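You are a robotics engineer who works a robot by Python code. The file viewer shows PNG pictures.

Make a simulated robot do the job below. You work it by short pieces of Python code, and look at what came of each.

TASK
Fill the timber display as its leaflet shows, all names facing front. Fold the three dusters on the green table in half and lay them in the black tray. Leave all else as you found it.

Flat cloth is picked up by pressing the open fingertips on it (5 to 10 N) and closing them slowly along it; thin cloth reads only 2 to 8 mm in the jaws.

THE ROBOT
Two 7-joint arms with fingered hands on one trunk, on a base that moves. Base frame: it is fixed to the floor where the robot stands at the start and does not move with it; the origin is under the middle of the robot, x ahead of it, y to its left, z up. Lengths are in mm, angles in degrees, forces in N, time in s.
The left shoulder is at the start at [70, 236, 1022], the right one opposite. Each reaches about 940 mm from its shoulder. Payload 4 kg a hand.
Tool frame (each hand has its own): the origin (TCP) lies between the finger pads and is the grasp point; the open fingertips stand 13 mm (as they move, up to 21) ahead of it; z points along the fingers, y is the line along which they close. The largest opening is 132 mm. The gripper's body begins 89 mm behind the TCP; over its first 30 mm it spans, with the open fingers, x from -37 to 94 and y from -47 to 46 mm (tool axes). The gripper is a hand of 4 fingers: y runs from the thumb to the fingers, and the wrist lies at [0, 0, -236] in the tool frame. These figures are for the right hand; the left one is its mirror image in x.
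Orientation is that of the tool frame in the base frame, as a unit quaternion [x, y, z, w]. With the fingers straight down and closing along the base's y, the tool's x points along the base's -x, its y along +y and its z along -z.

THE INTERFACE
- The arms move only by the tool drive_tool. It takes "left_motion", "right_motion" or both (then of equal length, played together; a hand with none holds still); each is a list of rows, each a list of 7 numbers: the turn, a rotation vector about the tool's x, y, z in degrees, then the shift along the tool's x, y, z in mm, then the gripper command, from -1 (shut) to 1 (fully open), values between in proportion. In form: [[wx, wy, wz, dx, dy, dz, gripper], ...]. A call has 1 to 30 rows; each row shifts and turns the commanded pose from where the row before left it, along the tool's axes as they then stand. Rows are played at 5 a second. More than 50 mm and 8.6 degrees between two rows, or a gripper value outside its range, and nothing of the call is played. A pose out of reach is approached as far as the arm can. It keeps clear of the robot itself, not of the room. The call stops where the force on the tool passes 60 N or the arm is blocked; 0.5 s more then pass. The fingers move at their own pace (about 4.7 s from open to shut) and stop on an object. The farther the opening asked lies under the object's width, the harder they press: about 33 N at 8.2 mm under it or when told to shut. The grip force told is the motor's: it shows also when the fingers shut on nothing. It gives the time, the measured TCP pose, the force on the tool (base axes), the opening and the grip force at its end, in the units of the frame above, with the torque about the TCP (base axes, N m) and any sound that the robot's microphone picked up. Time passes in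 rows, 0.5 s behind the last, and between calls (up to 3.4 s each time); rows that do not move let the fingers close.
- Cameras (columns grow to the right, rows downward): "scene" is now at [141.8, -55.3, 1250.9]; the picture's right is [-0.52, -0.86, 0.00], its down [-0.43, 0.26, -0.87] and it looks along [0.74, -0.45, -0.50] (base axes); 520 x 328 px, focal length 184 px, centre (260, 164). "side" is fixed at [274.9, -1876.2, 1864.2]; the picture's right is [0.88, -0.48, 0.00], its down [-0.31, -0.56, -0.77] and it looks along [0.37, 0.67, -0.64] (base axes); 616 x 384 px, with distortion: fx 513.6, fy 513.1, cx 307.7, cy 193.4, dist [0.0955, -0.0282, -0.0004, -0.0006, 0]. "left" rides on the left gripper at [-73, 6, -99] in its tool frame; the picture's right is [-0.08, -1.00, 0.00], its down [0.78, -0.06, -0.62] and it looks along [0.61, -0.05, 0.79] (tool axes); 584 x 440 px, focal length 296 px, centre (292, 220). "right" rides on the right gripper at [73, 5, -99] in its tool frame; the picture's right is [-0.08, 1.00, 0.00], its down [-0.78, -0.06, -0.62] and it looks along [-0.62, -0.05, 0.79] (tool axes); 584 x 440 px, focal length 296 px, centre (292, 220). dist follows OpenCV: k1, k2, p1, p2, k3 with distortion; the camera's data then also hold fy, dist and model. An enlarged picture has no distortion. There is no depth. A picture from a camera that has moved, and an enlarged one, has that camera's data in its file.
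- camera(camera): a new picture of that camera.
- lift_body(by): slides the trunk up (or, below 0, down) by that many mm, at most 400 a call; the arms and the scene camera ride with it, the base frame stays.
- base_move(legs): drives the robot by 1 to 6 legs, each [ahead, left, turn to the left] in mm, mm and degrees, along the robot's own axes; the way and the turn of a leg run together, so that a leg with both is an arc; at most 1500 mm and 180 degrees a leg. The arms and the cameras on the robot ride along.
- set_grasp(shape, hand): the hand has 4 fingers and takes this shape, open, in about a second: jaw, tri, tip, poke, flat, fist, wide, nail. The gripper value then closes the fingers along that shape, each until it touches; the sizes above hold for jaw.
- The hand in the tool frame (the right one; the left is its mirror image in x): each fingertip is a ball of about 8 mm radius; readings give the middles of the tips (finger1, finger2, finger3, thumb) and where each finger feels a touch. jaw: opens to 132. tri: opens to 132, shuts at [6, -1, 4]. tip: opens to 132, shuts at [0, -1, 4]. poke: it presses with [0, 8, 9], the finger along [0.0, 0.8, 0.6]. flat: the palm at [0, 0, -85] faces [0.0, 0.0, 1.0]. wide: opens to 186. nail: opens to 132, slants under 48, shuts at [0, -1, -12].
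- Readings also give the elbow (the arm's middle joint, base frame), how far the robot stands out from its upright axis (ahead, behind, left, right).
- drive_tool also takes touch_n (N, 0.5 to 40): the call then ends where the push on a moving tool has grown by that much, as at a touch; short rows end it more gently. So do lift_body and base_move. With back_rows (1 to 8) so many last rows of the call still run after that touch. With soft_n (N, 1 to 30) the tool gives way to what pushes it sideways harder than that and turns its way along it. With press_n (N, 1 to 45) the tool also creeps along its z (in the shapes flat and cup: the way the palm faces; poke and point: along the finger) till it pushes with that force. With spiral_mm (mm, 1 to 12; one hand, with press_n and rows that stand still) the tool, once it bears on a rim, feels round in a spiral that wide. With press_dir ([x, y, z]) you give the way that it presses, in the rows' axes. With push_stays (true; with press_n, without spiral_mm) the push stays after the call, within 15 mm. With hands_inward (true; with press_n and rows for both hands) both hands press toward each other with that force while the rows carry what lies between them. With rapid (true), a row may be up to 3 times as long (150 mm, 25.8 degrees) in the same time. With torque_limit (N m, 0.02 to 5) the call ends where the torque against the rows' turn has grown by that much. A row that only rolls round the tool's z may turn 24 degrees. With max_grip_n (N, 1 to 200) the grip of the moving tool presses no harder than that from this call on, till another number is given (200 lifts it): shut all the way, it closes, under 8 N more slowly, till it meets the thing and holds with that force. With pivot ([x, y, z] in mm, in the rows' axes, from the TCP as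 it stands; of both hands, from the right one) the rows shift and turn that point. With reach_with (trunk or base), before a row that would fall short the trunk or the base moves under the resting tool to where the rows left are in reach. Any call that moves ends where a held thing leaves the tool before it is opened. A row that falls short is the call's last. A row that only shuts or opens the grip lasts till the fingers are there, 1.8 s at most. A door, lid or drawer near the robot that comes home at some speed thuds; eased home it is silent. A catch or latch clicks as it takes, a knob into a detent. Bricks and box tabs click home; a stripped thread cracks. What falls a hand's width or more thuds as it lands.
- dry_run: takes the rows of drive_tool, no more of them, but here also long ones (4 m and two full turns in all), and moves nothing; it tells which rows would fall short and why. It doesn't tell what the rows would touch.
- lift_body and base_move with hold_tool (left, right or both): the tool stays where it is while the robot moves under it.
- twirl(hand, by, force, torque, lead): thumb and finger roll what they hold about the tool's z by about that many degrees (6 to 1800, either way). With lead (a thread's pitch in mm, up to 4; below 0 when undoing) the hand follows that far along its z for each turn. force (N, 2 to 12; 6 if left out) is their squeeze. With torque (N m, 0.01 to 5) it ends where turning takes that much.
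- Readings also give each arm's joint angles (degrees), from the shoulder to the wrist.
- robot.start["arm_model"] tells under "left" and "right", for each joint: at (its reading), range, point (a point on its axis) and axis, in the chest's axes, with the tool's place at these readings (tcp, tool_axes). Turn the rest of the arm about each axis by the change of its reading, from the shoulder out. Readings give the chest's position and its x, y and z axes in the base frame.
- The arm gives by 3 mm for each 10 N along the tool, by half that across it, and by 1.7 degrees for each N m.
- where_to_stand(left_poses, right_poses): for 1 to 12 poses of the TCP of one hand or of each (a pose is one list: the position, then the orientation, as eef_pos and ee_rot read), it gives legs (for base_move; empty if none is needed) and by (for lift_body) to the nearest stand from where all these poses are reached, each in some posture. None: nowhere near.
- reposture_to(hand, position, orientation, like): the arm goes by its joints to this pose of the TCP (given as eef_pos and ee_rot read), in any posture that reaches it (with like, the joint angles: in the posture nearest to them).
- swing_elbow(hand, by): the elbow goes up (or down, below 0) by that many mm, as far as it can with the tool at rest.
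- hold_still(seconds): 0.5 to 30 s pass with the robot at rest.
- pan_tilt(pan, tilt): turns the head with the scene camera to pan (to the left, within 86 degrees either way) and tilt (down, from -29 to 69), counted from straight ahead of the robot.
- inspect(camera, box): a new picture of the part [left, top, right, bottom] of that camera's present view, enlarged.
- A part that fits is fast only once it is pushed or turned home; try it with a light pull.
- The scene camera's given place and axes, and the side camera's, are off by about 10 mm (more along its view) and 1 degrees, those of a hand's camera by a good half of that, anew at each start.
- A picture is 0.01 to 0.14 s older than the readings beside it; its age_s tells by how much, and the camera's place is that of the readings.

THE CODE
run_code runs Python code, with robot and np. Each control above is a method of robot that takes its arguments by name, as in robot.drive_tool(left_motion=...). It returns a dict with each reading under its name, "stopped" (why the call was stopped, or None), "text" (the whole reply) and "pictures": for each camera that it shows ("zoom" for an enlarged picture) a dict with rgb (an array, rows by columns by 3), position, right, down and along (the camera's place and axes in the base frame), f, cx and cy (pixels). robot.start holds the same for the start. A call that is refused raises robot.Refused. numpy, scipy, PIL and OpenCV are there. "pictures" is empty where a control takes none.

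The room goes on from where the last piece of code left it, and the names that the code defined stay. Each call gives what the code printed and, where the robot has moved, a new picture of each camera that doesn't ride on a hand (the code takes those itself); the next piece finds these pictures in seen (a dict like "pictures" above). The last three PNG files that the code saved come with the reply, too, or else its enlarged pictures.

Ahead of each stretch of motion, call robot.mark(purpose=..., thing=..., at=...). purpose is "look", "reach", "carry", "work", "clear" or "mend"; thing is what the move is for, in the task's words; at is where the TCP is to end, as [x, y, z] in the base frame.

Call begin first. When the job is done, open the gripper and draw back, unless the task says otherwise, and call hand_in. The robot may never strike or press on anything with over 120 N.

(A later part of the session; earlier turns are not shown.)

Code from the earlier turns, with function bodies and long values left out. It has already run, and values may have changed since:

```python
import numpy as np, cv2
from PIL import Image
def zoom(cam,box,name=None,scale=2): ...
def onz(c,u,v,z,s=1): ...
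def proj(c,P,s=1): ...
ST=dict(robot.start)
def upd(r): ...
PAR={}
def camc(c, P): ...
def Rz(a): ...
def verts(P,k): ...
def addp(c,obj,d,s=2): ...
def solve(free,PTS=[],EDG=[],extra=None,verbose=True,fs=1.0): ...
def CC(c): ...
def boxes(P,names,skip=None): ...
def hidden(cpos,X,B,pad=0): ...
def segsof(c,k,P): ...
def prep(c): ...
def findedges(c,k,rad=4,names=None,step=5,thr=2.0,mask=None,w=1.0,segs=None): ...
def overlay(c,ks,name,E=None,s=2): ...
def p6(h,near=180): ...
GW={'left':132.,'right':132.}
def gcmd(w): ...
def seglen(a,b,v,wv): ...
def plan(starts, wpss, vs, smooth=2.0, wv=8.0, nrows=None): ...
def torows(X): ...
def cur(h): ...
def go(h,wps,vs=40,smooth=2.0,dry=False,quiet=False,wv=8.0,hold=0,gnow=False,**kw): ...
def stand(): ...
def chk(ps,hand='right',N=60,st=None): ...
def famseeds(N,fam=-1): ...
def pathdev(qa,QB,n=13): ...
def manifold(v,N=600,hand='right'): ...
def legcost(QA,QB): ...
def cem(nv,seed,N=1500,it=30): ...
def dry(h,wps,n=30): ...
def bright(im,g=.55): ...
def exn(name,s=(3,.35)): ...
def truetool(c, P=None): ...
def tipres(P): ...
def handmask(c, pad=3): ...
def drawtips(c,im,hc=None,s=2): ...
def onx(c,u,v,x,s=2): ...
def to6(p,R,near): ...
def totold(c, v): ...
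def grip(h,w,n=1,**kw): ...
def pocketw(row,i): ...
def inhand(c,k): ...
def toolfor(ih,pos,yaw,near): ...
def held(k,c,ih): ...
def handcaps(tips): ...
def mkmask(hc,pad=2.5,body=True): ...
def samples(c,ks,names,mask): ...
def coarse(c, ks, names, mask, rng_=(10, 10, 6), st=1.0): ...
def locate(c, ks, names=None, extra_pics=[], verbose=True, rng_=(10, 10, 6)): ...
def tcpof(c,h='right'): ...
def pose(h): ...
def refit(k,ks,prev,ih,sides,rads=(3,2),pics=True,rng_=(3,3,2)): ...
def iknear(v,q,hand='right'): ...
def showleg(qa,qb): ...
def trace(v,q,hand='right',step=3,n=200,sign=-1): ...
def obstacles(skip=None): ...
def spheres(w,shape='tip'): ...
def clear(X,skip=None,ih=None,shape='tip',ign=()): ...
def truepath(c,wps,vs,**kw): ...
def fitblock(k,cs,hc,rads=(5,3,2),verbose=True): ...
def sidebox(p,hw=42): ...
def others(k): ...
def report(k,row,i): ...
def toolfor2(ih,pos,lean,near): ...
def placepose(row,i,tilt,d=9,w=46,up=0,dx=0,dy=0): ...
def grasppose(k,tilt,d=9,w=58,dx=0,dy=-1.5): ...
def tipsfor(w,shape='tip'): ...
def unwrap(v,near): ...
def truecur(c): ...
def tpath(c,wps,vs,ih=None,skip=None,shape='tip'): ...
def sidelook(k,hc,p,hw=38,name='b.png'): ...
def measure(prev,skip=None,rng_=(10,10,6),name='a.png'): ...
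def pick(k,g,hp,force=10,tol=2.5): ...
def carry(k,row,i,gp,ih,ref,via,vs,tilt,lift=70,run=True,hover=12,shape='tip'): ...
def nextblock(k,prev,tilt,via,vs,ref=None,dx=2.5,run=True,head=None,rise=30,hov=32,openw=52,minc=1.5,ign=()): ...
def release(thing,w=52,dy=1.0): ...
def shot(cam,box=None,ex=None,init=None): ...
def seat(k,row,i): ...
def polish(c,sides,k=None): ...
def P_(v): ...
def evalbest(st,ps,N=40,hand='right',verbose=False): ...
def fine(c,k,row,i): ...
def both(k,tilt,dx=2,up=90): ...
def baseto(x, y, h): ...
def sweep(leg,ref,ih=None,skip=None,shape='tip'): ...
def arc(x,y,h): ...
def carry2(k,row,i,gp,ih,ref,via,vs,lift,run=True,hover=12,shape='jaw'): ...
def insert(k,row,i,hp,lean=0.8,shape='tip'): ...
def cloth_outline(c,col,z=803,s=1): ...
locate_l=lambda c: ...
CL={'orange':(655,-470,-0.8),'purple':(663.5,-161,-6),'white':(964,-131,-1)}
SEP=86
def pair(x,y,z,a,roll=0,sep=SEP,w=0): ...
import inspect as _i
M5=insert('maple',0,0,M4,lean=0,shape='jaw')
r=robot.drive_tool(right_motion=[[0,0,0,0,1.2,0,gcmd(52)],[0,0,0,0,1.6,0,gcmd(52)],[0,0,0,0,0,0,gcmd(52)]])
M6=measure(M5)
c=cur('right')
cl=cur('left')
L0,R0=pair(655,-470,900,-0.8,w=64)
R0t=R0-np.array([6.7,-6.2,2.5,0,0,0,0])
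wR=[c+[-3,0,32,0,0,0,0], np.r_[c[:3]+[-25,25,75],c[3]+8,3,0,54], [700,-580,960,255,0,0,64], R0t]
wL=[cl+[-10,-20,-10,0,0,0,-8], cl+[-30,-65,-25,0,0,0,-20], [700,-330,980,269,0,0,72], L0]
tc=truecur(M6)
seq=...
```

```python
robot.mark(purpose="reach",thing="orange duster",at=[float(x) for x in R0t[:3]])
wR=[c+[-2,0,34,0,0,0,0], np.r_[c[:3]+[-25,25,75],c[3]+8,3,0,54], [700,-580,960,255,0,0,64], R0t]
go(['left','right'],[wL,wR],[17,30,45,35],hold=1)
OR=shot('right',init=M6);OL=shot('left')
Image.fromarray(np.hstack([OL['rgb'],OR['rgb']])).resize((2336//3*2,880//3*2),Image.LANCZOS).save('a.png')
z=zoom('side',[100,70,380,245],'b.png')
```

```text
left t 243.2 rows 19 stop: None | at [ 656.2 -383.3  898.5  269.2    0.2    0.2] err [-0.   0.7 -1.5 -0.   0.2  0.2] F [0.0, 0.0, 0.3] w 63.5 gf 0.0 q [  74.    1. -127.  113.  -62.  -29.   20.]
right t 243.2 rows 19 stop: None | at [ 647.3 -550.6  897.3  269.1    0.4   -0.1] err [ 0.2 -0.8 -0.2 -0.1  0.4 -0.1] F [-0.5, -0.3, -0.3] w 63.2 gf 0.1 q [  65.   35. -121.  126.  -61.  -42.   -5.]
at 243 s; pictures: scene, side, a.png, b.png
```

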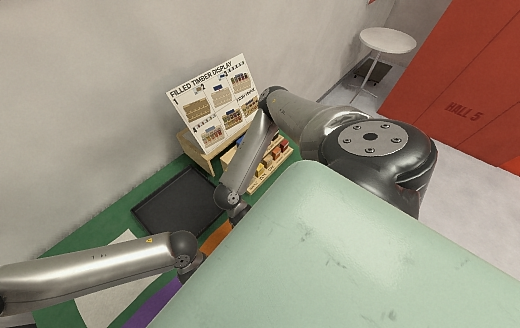

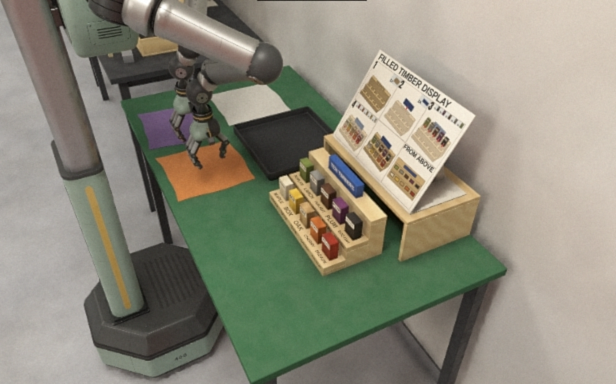

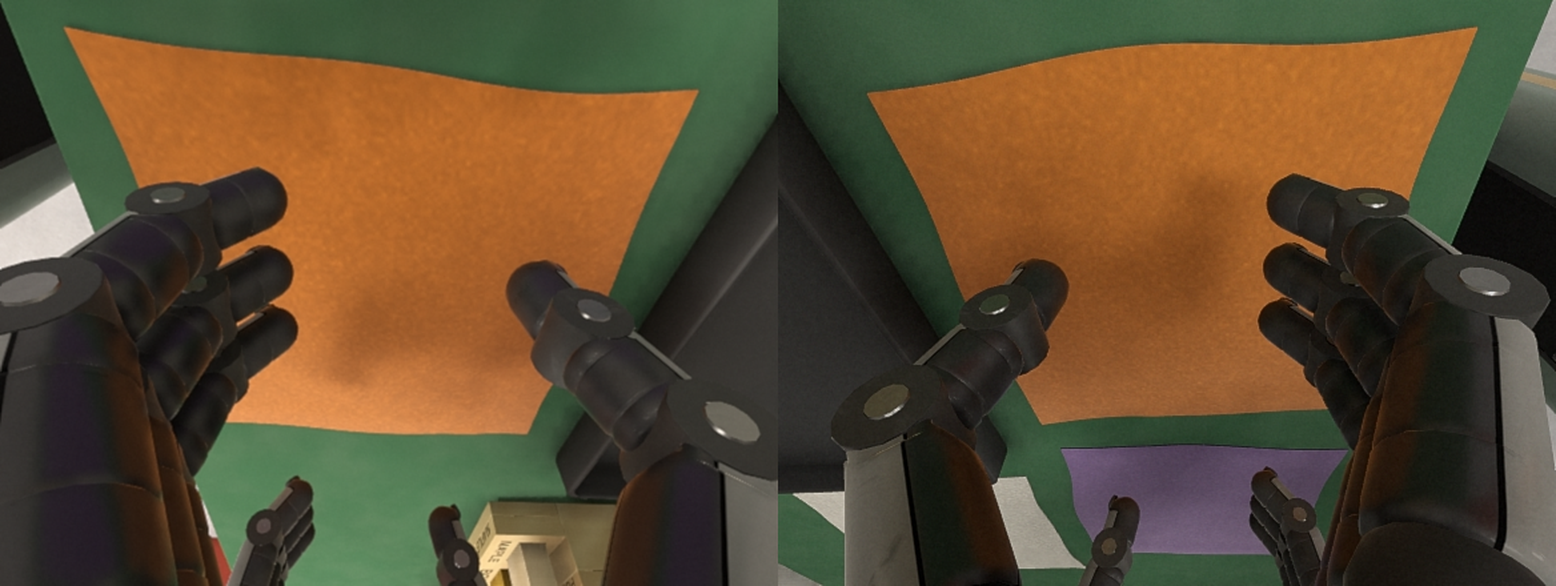

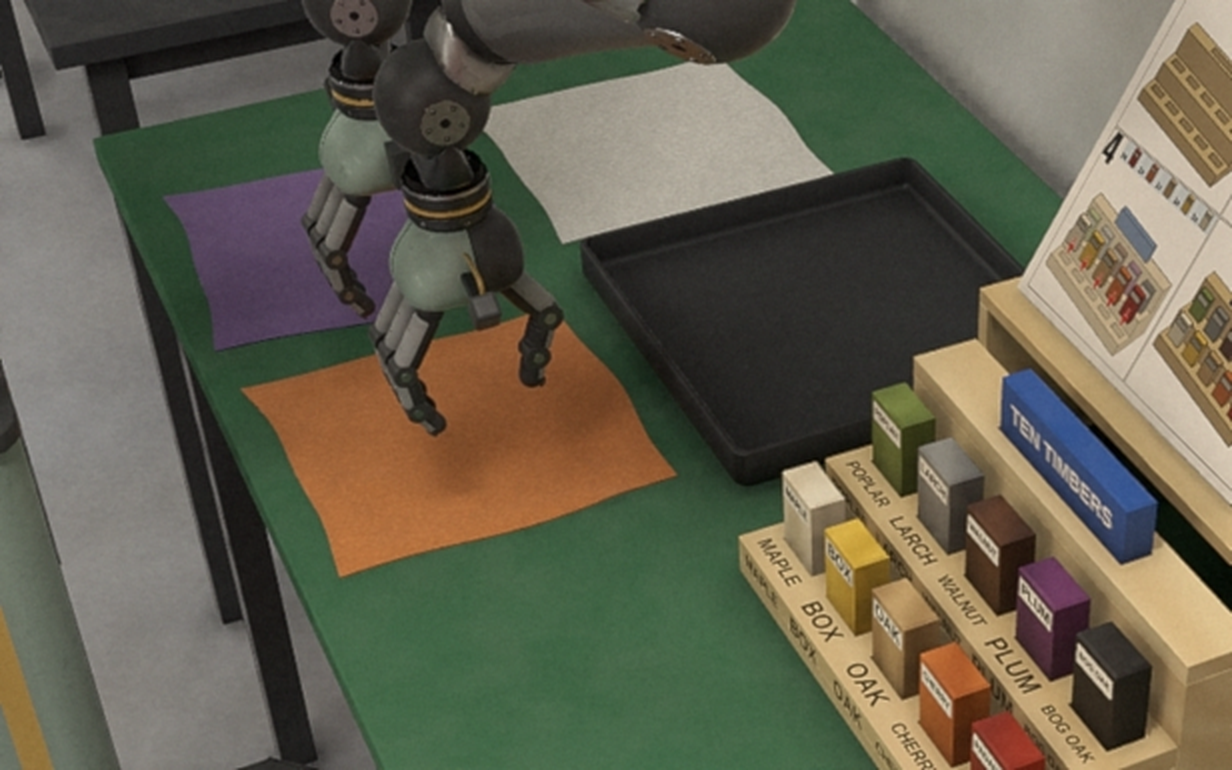

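```python
def toldcam(c): return camc({**c,'ex':None},PAR)
def ortho(cam,rgb,x0,x1,y0,y1,z,res=0.5):
    xs=np.arange(x1,x0,-res);ys=np.arange(y1,y0,-res)
    X,Y=np.meshgrid(xs,ys,indexing='ij');P=np.c_[X.ravel(),Y.ravel(),np.full(X.size,z)]
    uv=proj(cam,P);uv=np.array(uv).reshape(X.shape+(-1,))[...,:2].astype(np.float32)
    return cv2.remap(rgb,uv[...,0],uv[...,1],cv2.INTER_LINEAR)
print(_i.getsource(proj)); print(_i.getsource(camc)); print([ (k,np.round(v,2)) for k,v in PAR.items() if 'left' in str(k) or 'right' in str(k) or 'mount' in str(k)][:10])
def edgepts(c,col,cam,z=803):
    m=cloth_outline(c,col);m=cv2.morphologyEx(m,cv2.MORPH_OPEN,np.ones((3,3),np.uint8))
    n,lab,st_,_=cv2.connectedComponentsWithStats(m);k=1+st_[1:,4].argmax();m=(lab==k).astype(np.uint8)
    cs=max(cv2.findContours(m,cv2.RETR_EXTERNAL,cv2.CHAIN_APPROX_NONE)[0],key=len)[:,0]
    hsv=cv2.cvtColor(cv2.GaussianBlur(c['rgb'],(0,0),1),cv2.COLOR_RGB2HSV).astype(int)
    g=((hsv[...,0]>45)&(hsv[...,0]<90)&(hsv[...,1]>60)).astype(np.uint8);g=cv2.dilate(g,np.ones((7,7),np.uint8))
    cs=cs[g[cs[:,1],cs[:,0]]>0]
    return np.array([onz(cam,u+.5,v+.5,z) for u,v in cs])
import matplotlib; matplotlib.use('Agg'); import matplotlib.pyplot as plt
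fig,ax=plt.subplots(figsize=(10,10))
for c_,col_,h in((OL,'b','left'),(OR,'r','right')):
    P=edgepts(c_,'orange',toldcam(c_),803 if h=='left' else 801);ax.plot(-P[:,1],P[:,0],col_+'.',ms=2);p=c_['tcp'][0];ax.plot(-p[1],p[0],col_+'x')
ax.set_aspect('equal');ax.grid();ax.set_xticks(np.arange(320,620,20));ax.set_yticks(np.arange(500,810,20));fig.savefig('a.png',dpi=90)
```

```text
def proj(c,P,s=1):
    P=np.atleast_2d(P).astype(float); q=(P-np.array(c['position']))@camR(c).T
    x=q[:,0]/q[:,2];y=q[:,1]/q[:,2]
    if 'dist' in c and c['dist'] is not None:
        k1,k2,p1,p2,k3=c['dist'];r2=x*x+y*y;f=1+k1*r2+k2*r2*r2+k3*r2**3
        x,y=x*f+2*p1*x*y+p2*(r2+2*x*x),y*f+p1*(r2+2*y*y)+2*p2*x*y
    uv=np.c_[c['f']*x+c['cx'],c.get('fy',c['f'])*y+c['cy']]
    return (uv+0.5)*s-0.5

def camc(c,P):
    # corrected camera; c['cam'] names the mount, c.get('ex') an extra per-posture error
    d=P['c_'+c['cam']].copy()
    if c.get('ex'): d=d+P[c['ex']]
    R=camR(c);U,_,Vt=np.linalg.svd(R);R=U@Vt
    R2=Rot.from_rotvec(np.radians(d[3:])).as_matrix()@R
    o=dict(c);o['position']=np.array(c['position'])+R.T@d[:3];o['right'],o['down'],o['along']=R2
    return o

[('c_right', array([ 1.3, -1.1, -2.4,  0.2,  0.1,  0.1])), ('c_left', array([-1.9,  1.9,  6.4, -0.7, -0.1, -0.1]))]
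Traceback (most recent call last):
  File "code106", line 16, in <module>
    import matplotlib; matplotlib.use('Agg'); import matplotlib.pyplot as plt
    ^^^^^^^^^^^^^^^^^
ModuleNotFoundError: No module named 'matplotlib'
at 243 s; pictures: none, as the robot has not moved
```

```python
def plotpts(sets,x0,x1,y0,y1,name='a.png',s=3,step=20):
    W,H=int((y1-y0)*s),int((x1-x0)*s);im=np.full((H,W,3),255,np.uint8)
    f=lambda p:(int(round((y1-p[1])*s)),int(round((x1-p[0])*s)))
    for x in np.arange(np.ceil(x0/step)*step,x1,step):
        cv2.line(im,f([x,y0]),f([x,y1]),(220,220,220),1);cv2.putText(im,str(int(x)),(2,f([x,y0])[1]),0,.4,(0,0,0),1)
    for y in np.arange(np.ceil(y0/step)*step,y1,step):
        cv2.line(im,f([x0,y]),f([x1,y]),(220,220,220),1);cv2.putText(im,str(int(y)),(f([x0,y])[0]-15,H-4),0,.4,(0,0,0),1)
    for P,col,r in sets:
        for p in np.atleast_2d(P):cv2.circle(im,f(p),r,col,-1)
    Image.fromarray(im).save(name)
PL=edgepts(OL,'orange',toldcam(OL),803);PR=edgepts(OR,'orange',toldcam(OR),801)
PL0=edgepts(OL,'orange',OL,803)
plotpts([(PL,(0,0,255),1),(PL0,(0,200,255),1),(PR,(255,0,0),1),(OL['tcp'][0],(0,0,255),5),(OR['tcp'][0],(255,0,0),5)],500,810,-625,-315)
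```

```text
at 243 s; pictures: a.png
```

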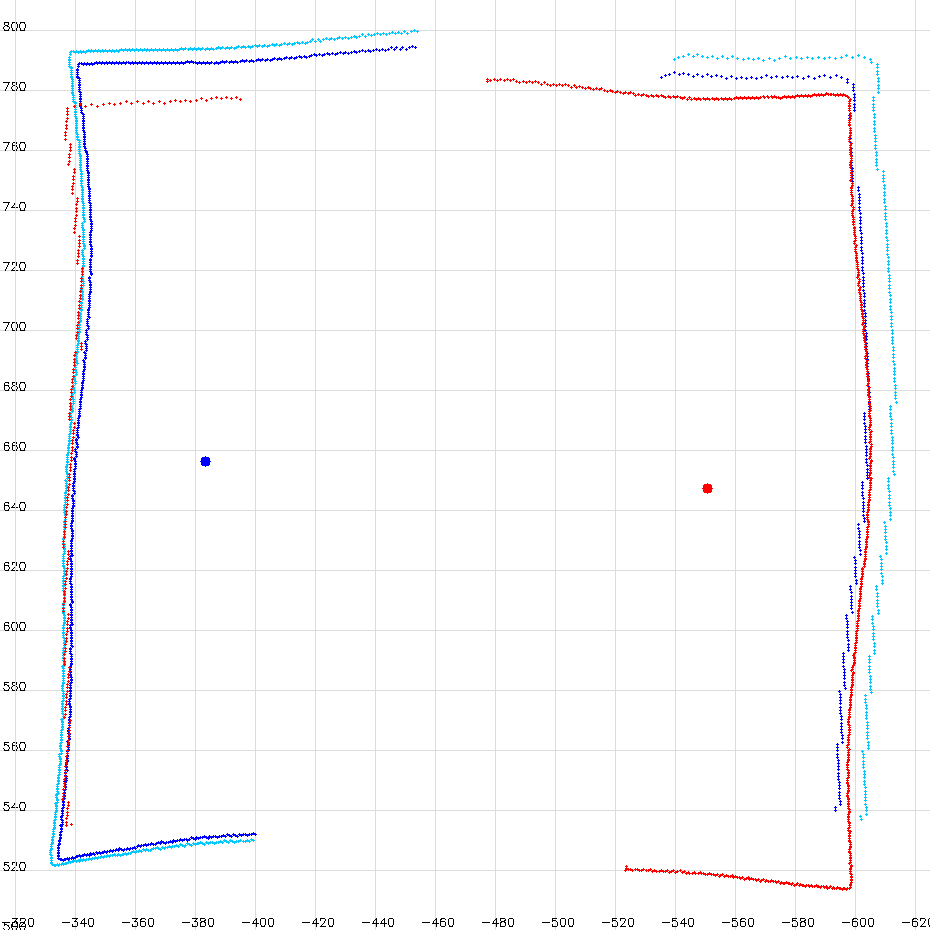

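```python
Lg=np.array([659,-384,822,269.2,0,0,64.]);Rg=np.array([647,-556,820,269.2,0,0,64.])
robot.mark(purpose="reach",thing="orange duster",at=[647,-556,815])
go(['left','right'],[[Lg+[0,0,14,0,0,0,0],Lg],[Rg+[0,0,14,0,0,0,0],Rg]],[30,12],smooth=1)
r=grip(['left','right'],64,3,press_n=7,max_grip_n=30)
print(r['text'])
```

```text
left t 244.6 rows 5 stop: None | at [ 659.5 -383.8  822.2  269.2   -0.    -0.3] err [ 0.5  0.2  0.2  0.  -0.  -0.3] F [0.2, 0.1, -0.2] w 63.8 gf 0.1 q [  62.    4. -126.  100.  -56.  -33.    4.]
right t 244.6 rows 5 stop: None | at [ 647.9 -555.6  820.3  269.    -0.2    0.3] err [ 0.9  0.4  0.3 -0.2 -0.2  0.3] F [-0.1, 0.1, 0.2] w 63.2 gf 0.0 q [  58.   34. -124.  113.  -47.  -44.  -20.]
left t 245.7 stop None w 63.8 gf 0.0 F [0.3, 0.0, 0.0] tips [[-23.6, 39.7, 4.8], [0.0, 40.3, 5.1], [22.7, 40.5, 5.1], [0.2, -40.8, 4.5]] []
right t 245.7 stop None w 62.9 gf 0.0 F [0.5, -0.5, 7.4] tips [[23.8, 38.6, 5.2], [-0.2, 40.3, 5.2], [-23.6, 38.9, 5.4], [0.6, -40.6, 4.0]] []
time_s: 245.7
left_eef_pos: [659.5, -383.3, 816.2]
left_ee_rot: [-0.702, 0.712, 0.001, -0.002]
left_ft_force: [0.3, 0.0, 0.0]
left_mean force: [0.2, -0.06, -0.23]
left_moment: [0.0, 0.04, 0.0]
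left_grip_width: 63.8
left_gripper_force: 0.0
left_shape: jaw
left_fingertips: [[-23.6, 39.7, 4.8], [0.0, 40.3, 5.1], [22.7, 40.5, 5.1], [0.2, -40.8, 4.5]]
left_joint angles: [61.5, 4.0, -126.6, 98.5, -55.2, -33.4, 2.9]
left_elbow: [778.0, -159.0, 1269.1]
right_eef_pos: [647.3, -555.9, 816.4]
right_ee_rot: [-0.702, 0.713, 0.0, -0.001]
right_ft_force: [0.5, -0.5, 7.4]
right_mean force: [0.03, -0.23, 3.48]
right_moment: [0.04, 0.2, 0.02]
right_grip_width: 62.9
right_gripper_force: 0.0
right_shape: jaw
right_fingertips: [[23.8, 38.6, 5.2], [-0.2, 40.3, 5.2], [-23.6, 38.9, 5.4], [0.6, -40.6, 4.0]]
right_joint angles: [57.5, 34.2, -124.3, 111.9, -46.3, -43.2, -20.8]
right_elbow: [721.0, -802.0, 1275.0]
left joints allow a turn about the tool's z of: [190.0, -360.0]
right joints allow a turn about the tool's z of: [360.0, -160.0]
trunk travel left (down, up): [-931.0, 9.0]
robot x, y, heading: [406.5, -389.5, -0.4]
stands out: [450.0, 290.0, 310.0, 490.0]
chest position: [412.7, -391.7, 1451.3]
chest axes: [[1.0, -0.0074, -0.0026], [0.0074, 1.0, 0.0007], [0.0026, -0.0007, 1.0]]
head pan, tilt: [-50.0, 56.0]
at 246 s; pictures: scene, side
```

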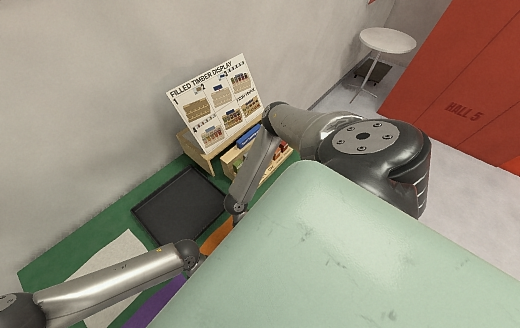

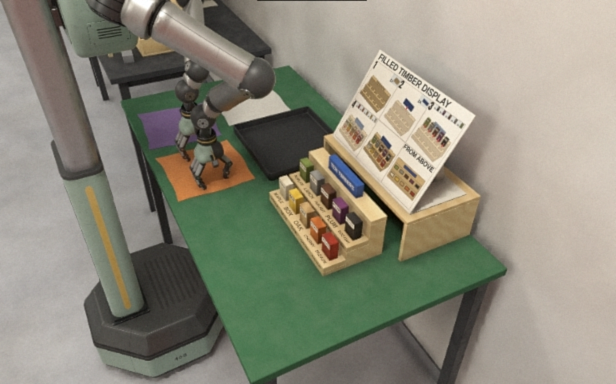

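```python
robot.mark(purpose="work",thing="orange duster",at=[647,-556,815])
g=gcmd(64)
r=upd(robot.drive_tool(left_motion=[[-0.5,0,0,0,0,0,g]]+[[0,0,0,0,0,0,g]]*3,right_motion=[[-1.0,0,0,0,0,0,g]]+[[0,0,0,0,0,0,g]]*3,press_n=7))
def show(r=None):
    for h in('left','right'):
        print(h,'t',ST['time_s'],np.round(cur(h),1),'F',ST[h+'_ft_force'],'M',ST[h+'_moment'],'w',ST[h+'_grip_width'],'gf',ST[h+'_gripper_force'],'tips',ST[h+'_fingertips'],'q',np.round(ST[h+'_joint angles']))
    if r:print('stopped',r['stopped'],[(k,r[k]) for k in r if 'touch' in k or 'sound' in k or 'heard' in k or 'press' in k])
show(r)
def both(name='a.png'):
    a,b=shot('left'),shot('right')
    Image.fromarray(np.hstack([a['rgb'],b['rgb']])).resize((1557,587),Image.LANCZOS).save(name);return a,b
A1=both()
```

```text
left t 247.0 [ 659.4 -384.2  814.4  269.3    0.1   -0.9   64. ] F [0.7, -0.9, 7.6] M [0.11, 0.28, 0.04] w 63.5 gf 0.2 tips [[-23.6, 39.7, 4.8], [0.0, 40.3, 5.1], [22.7, 40.5, 5.1], [-0.6, -42.2, 4.1]] q [  61.    4. -126.   98.  -55.  -32.    2.]
right t 247.0 [ 648.3 -555.8  816.   269.2   -0.2   -1.1   64. ] F [1.0, 0.5, 4.4] M [0.09, 0.02, -0.02] w 63.5 gf 0.0 tips [[22.4, 40.5, 5.2], [-0.2, 40.3, 5.2], [-22.3, 39.7, 4.8], [0.6, -40.6, 4.0]] q [  58.   34. -124.  111.  -47.  -42.  -21.]
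stopped None []
at 247 s; pictures: scene, side, a.png
```

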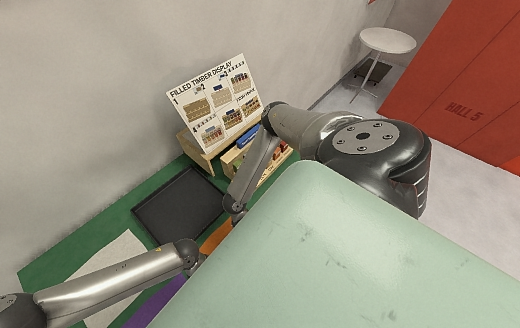

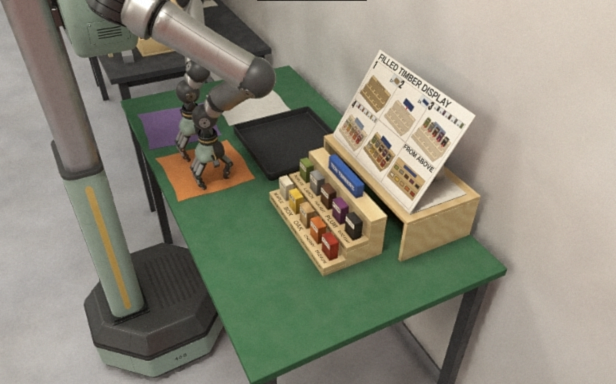

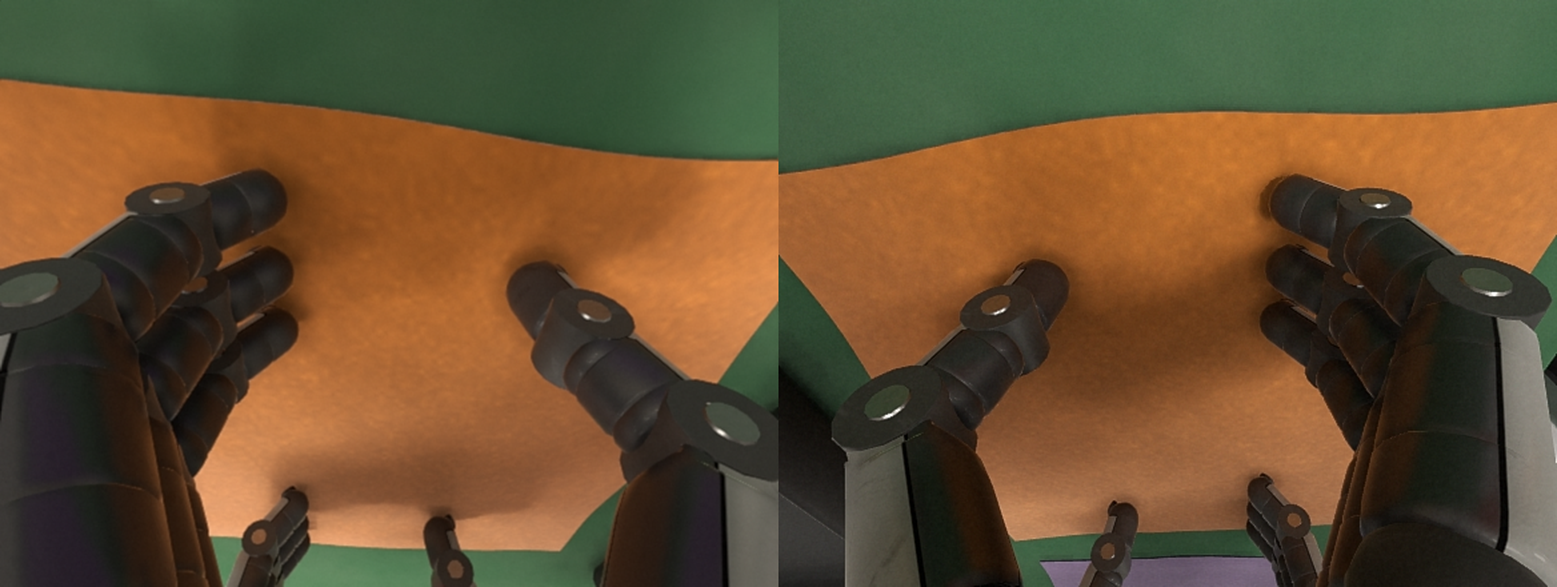

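```python
def closerows(w0,n=16):
    return [[0,0,0,0,0,0,gcmd(w)] for w in np.linspace(w0,0,n+1)[1:]]+[[0,0,0,0,0,0,-1]]
print(gcmd(0))
r=upd(robot.drive_tool(left_motion=[[-1.0,0,0,0,0,0,g]]+[[0,0,0,0,0,0,g]]*2+closerows(64),right_motion=[[0,0,0,0,0,0,g]]*3+closerows(64),press_n=8))
GW['left']=GW['right']=0
show(r);A2=both();z=zoom('side',[130,110,290,210],'b.png')
```

```text
-1.0
left t 248.9 [ 656.7 -384.6  813.8  269.4    0.2   -2.3    0. ] F [-0.3, -0.2, 1.1] M [0.0, 0.0, 0.01] w 34.2 gf 6.4 tips [[-23.1, 25.2, 5.4], [-0.7, 24.0, 4.5], [23.1, 23.6, 4.7], [-0.2, -20.5, 2.3]] q [  61.    4. -126.   97.  -55.  -31.    2.]
right t 248.9 [ 644.9 -555.7  816.   269.6   -0.    -1.6    0. ] F [-0.2, -0.7, 3.0] M [0.04, 0.0, 0.04] w 54.5 gf 0.0 tips [[23.1, 35.3, 5.5], [-0.5, 35.7, 7.0], [-22.1, 36.0, 4.6], [0.2, -35.5, 2.7]] q [  58.   34. -124.  112.  -47.  -41.  -21.]
stopped stopped in row 5 (right hand): the held thing left the tool; the commanded pose is now the measured one []
at 249 s; pictures: scene, side, a.png, b.png
```

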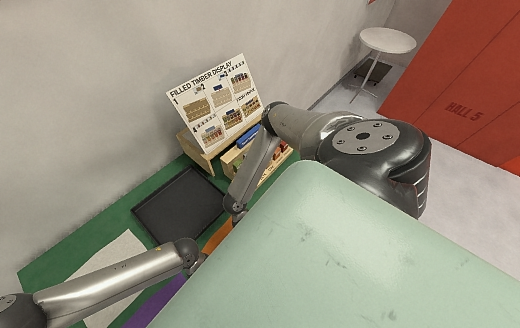

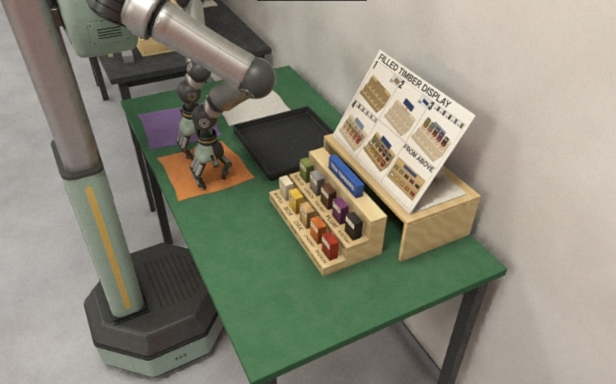

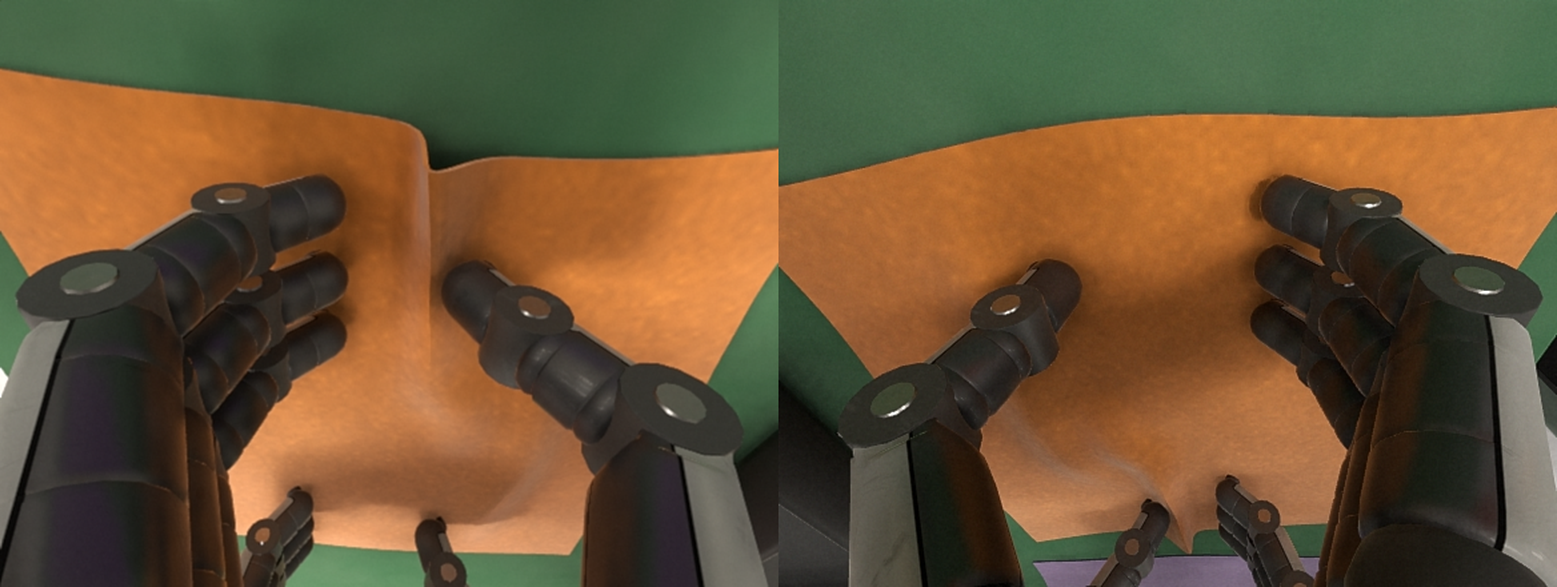

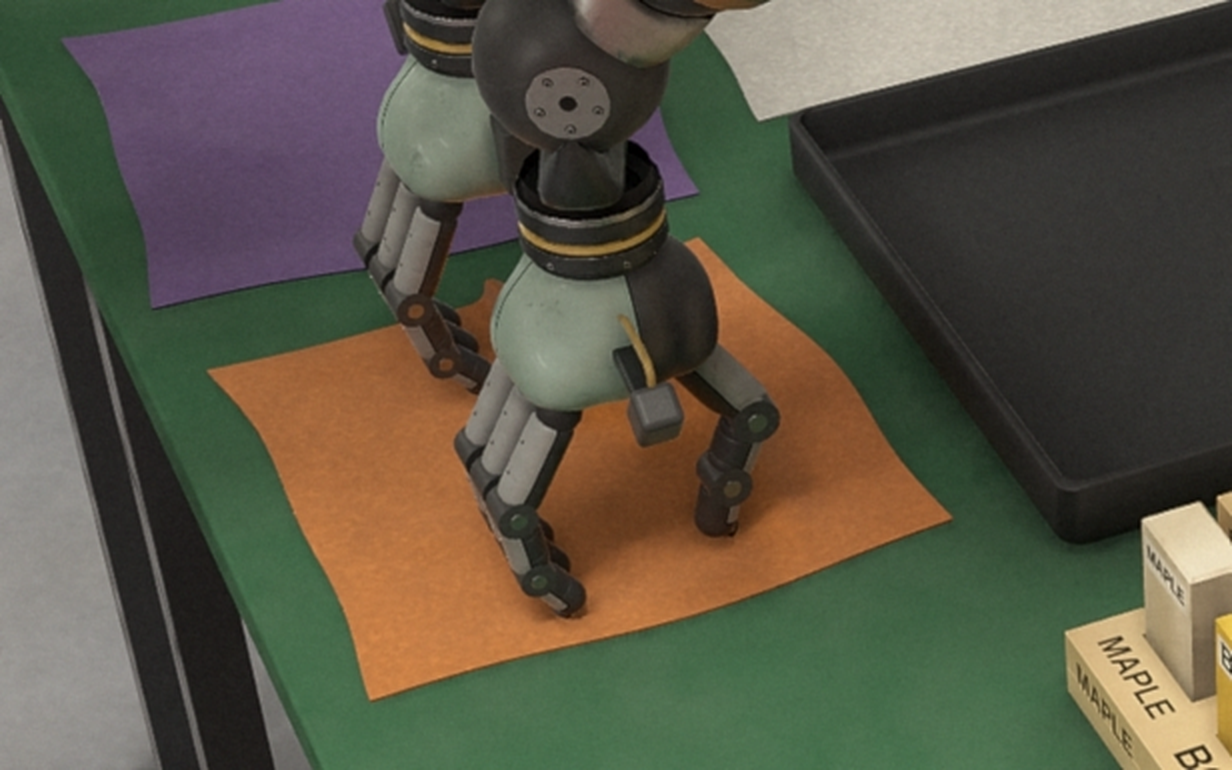

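```python
r=upd(robot.drive_tool(left_motion=[[0,0,0,0,0,1.0,gcmd(33)]]+[[0,0,0,0,0,0,gcmd(33)]]*2+[[0,0,0,0,0,0,-1]]*2,right_motion=[[0,0,0,0,0,1.0,gcmd(55)]]+[[0,0,0,0,0,0,gcmd(55)]]*2+[[0,0,0,0,0,0,-1]]*2,press_n=8))
show(r);A3=both();z=zoom('side',[130,110,290,210],'b.png')
```

```text
left t 250.6 [ 657.4 -384.5  814.9  269.3    0.1   -2.1    0. ] F [-0.3, -0.2, 2.1] M [0.0, -0.02, 0.01] w 17.1 gf 0.0 tips [[-23.0, 14.2, 4.2], [-0.1, 12.2, 5.0], [23.2, 12.4, 5.3], [-0.7, -19.5, 3.1]] q [  61.    4. -126.   98.  -55.  -31.    2.]
right t 250.6 [ 644.9 -555.5  815.5  269.6    0.2   -1.7    0. ] F [1.4, -0.6, 6.9] M [0.01, -0.14, 0.01] w 16.2 gf 0.1 tips [[23.7, 14.5, 4.6], [-0.1, 14.0, 4.0], [-23.6, 15.9, 4.4], [0.4, -13.2, 3.0]] q [  58.   34. -124.  111.  -47.  -41.  -22.]
stopped stopped in row 4 (right hand): the held thing left the tool; the commanded pose is now the measured one []
at 251 s; pictures: scene, side, a.png, b.png
```

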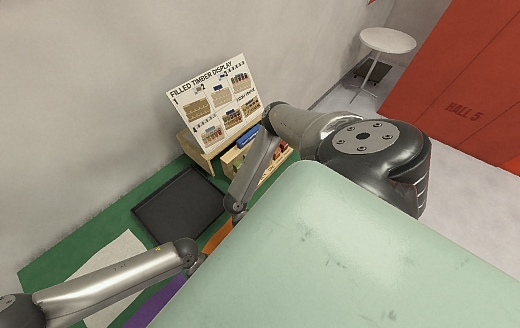

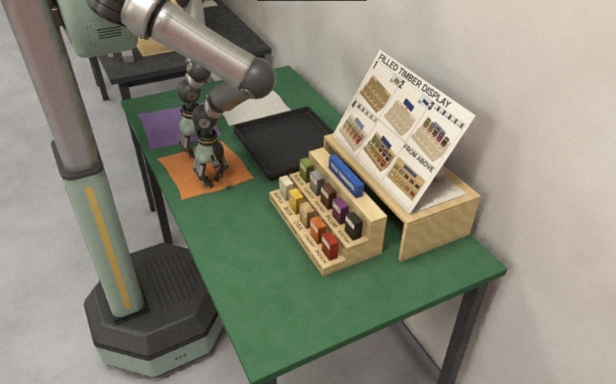

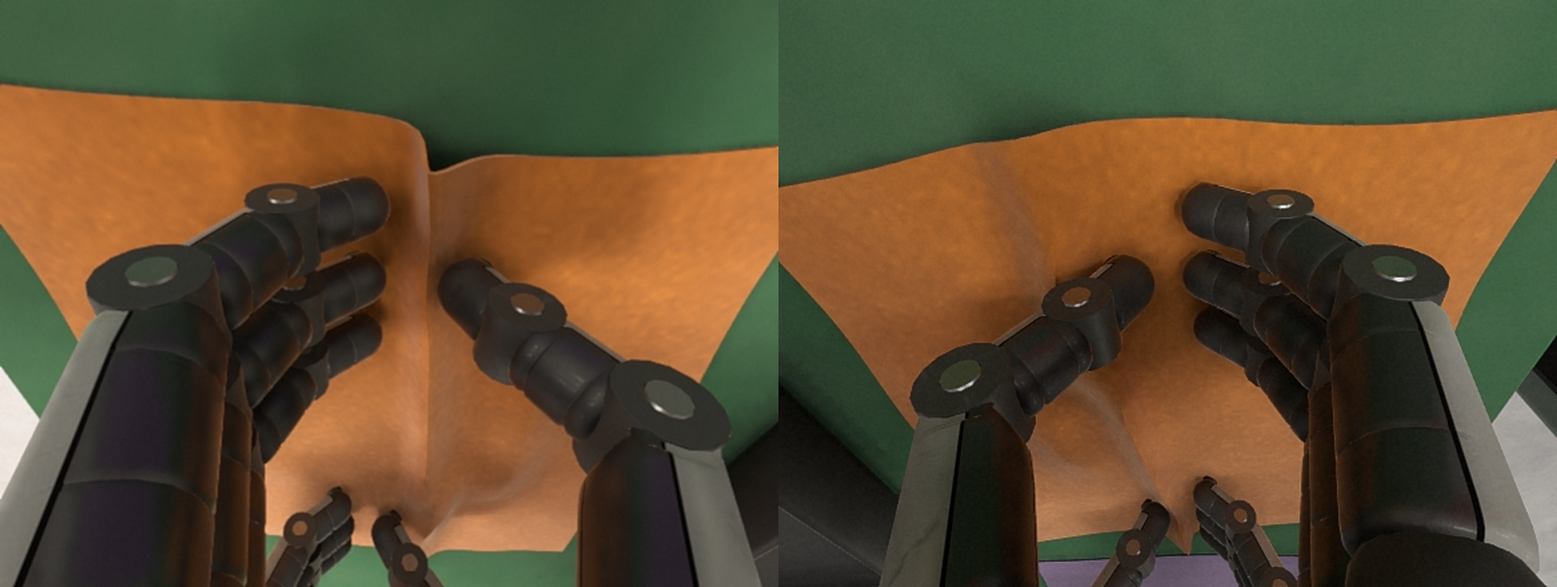

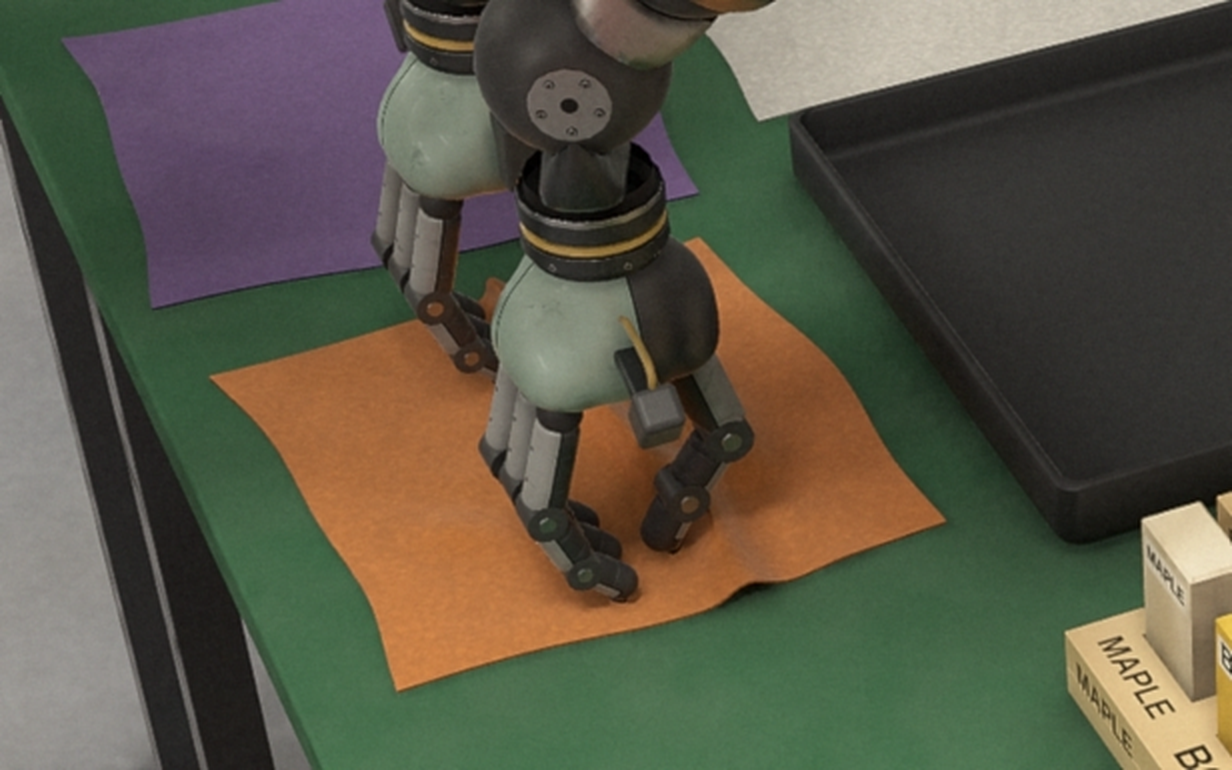

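```python
r=robot.camera(camera='right');print(r['text'])
a=zoom('right',[120,40,440,330],'a.png');b=zoom('left',[140,40,460,330],'b.png')
z=zoom('side',[180,145,250,195],'c.png')
```

```text
taken
at 251 s; pictures: a.png, b.png, c.png
```

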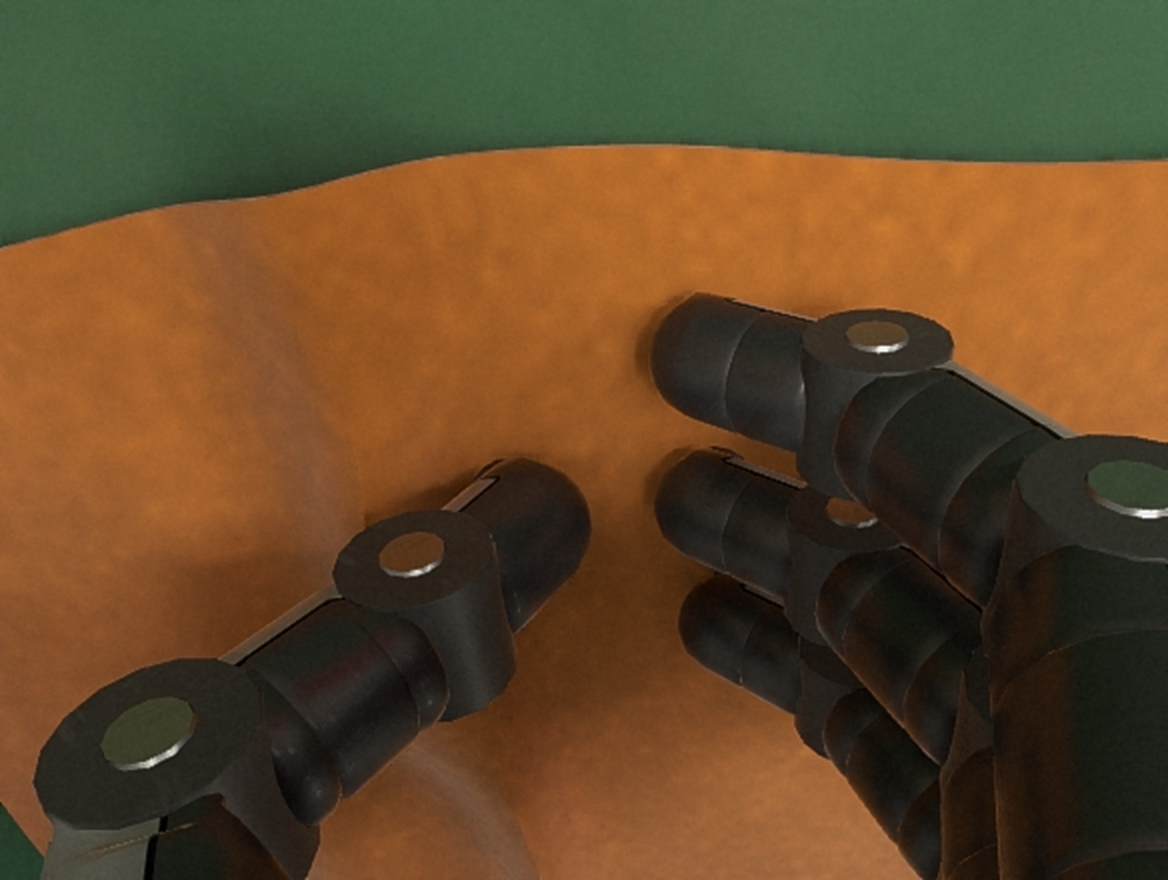

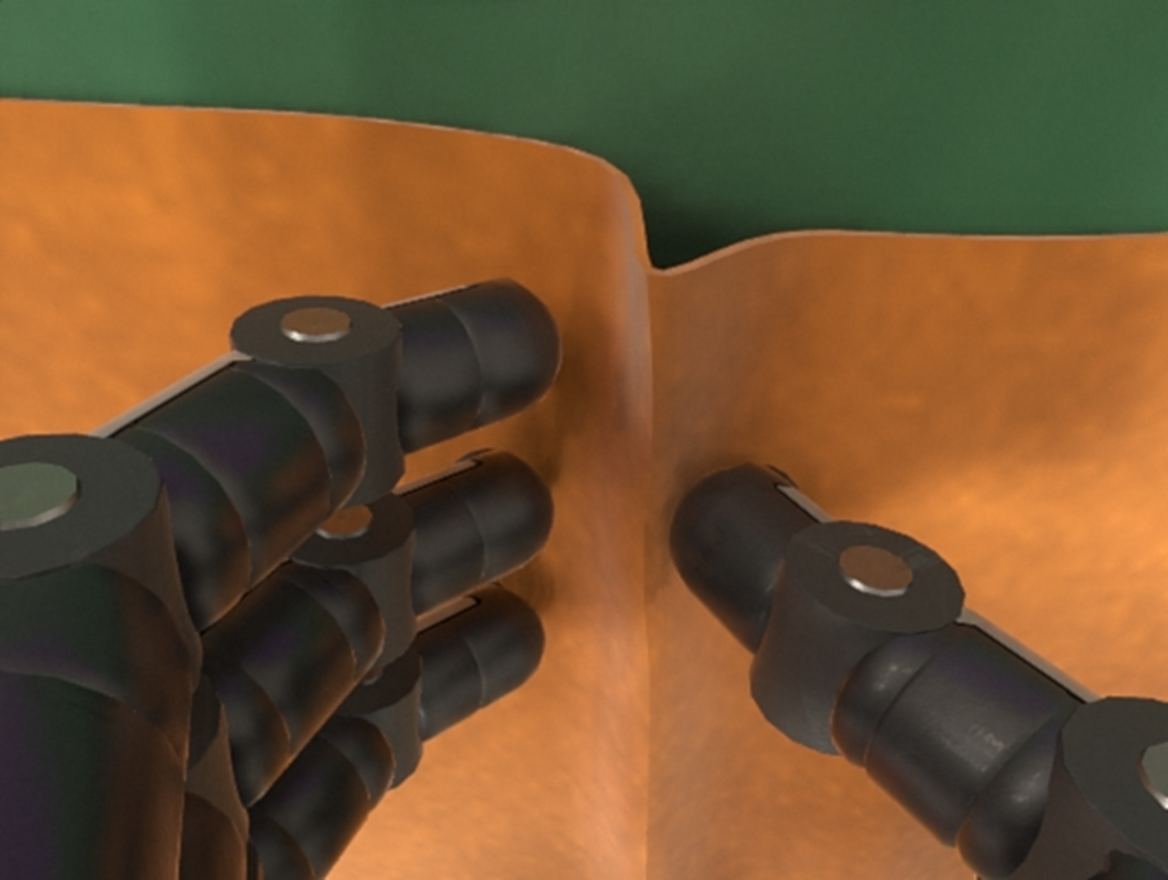

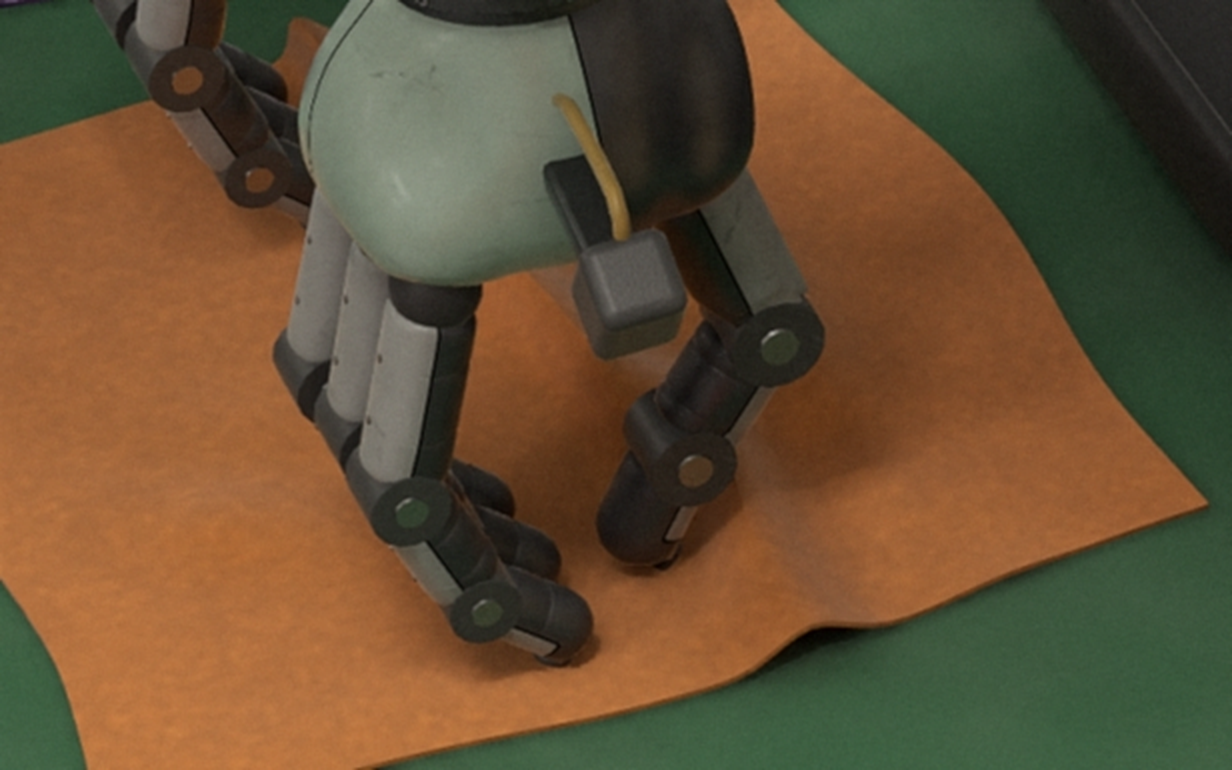

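```python
S1=shot('side',[130,110,290,210]);print(S1['rgb'].shape)
cs={'nl':(211,377),'fl':(699,238),'fr':(946,521),'nr':(397,690)}
for k,(u,v) in cs.items():print(k,onz(CC(S1),u,v,803,2).round(1))
cs={'nl':(208,370),'fl':(699,238),'fr':(952,519),'nr':(370,700)}
for k,(u,v) in cs.items():print('before',k,onz(CC(S1),u,v,803,2).round(1))
print('ridge R',onz(CC(S1),750,582,809,2).round(1),'ridge L',onz(CC(S1),492,280,822,2).round(1))
S0=shot('side',[100,70,380,245])
cs={'nl':(243,389),'fl':(563,322),'fr':(676,476),'nr':(340,577)}
for k,(u,v) in cs.items():print('start',k,onz(CC(S0),u,v,803,2).round(1))
B3=both()
PL2=edgepts(B3[0],'orange',toldcam(B3[0]),803);PR2=edgepts(B3[1],'orange',toldcam(B3[1]),801)
plotpts([(PL,(170,170,255),1),(PR,(255,170,170),1),(PL2,(0,0,255),1),(PR2,(255,0,0),1),(B3[0]['tcp'][0],(0,0,255),5),(B3[1]['tcp'][0],(255,0,0),5)],500,810,-625,-315,name='b.png')
```

```text
(385, 616, 3)
nl [ 528.6 -344.   803. ]
fl [ 766.8 -342.6  803. ]
fr [ 780.8 -600.   803. ]
nr [ 533.5 -596.7  803. ]
before nl [ 528.9 -338.   803. ]
before fl [ 766.8 -342.6  803. ]
before fr [ 783.7 -599.9  803. ]
before nr [ 521.7 -597.6  803. ]
ridge R [ 687.  -606.4  809. ] ridge L [ 660.6 -357.3  822. ]
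start nl [ 524.9 -339.8  803. ]
start fl [ 785.6 -371.5  803. ]
start fr [ 783.  -605.2  803. ]
start nr [ 521.1 -598.9  803. ]
at 251 s; pictures: a.png, b.png
```

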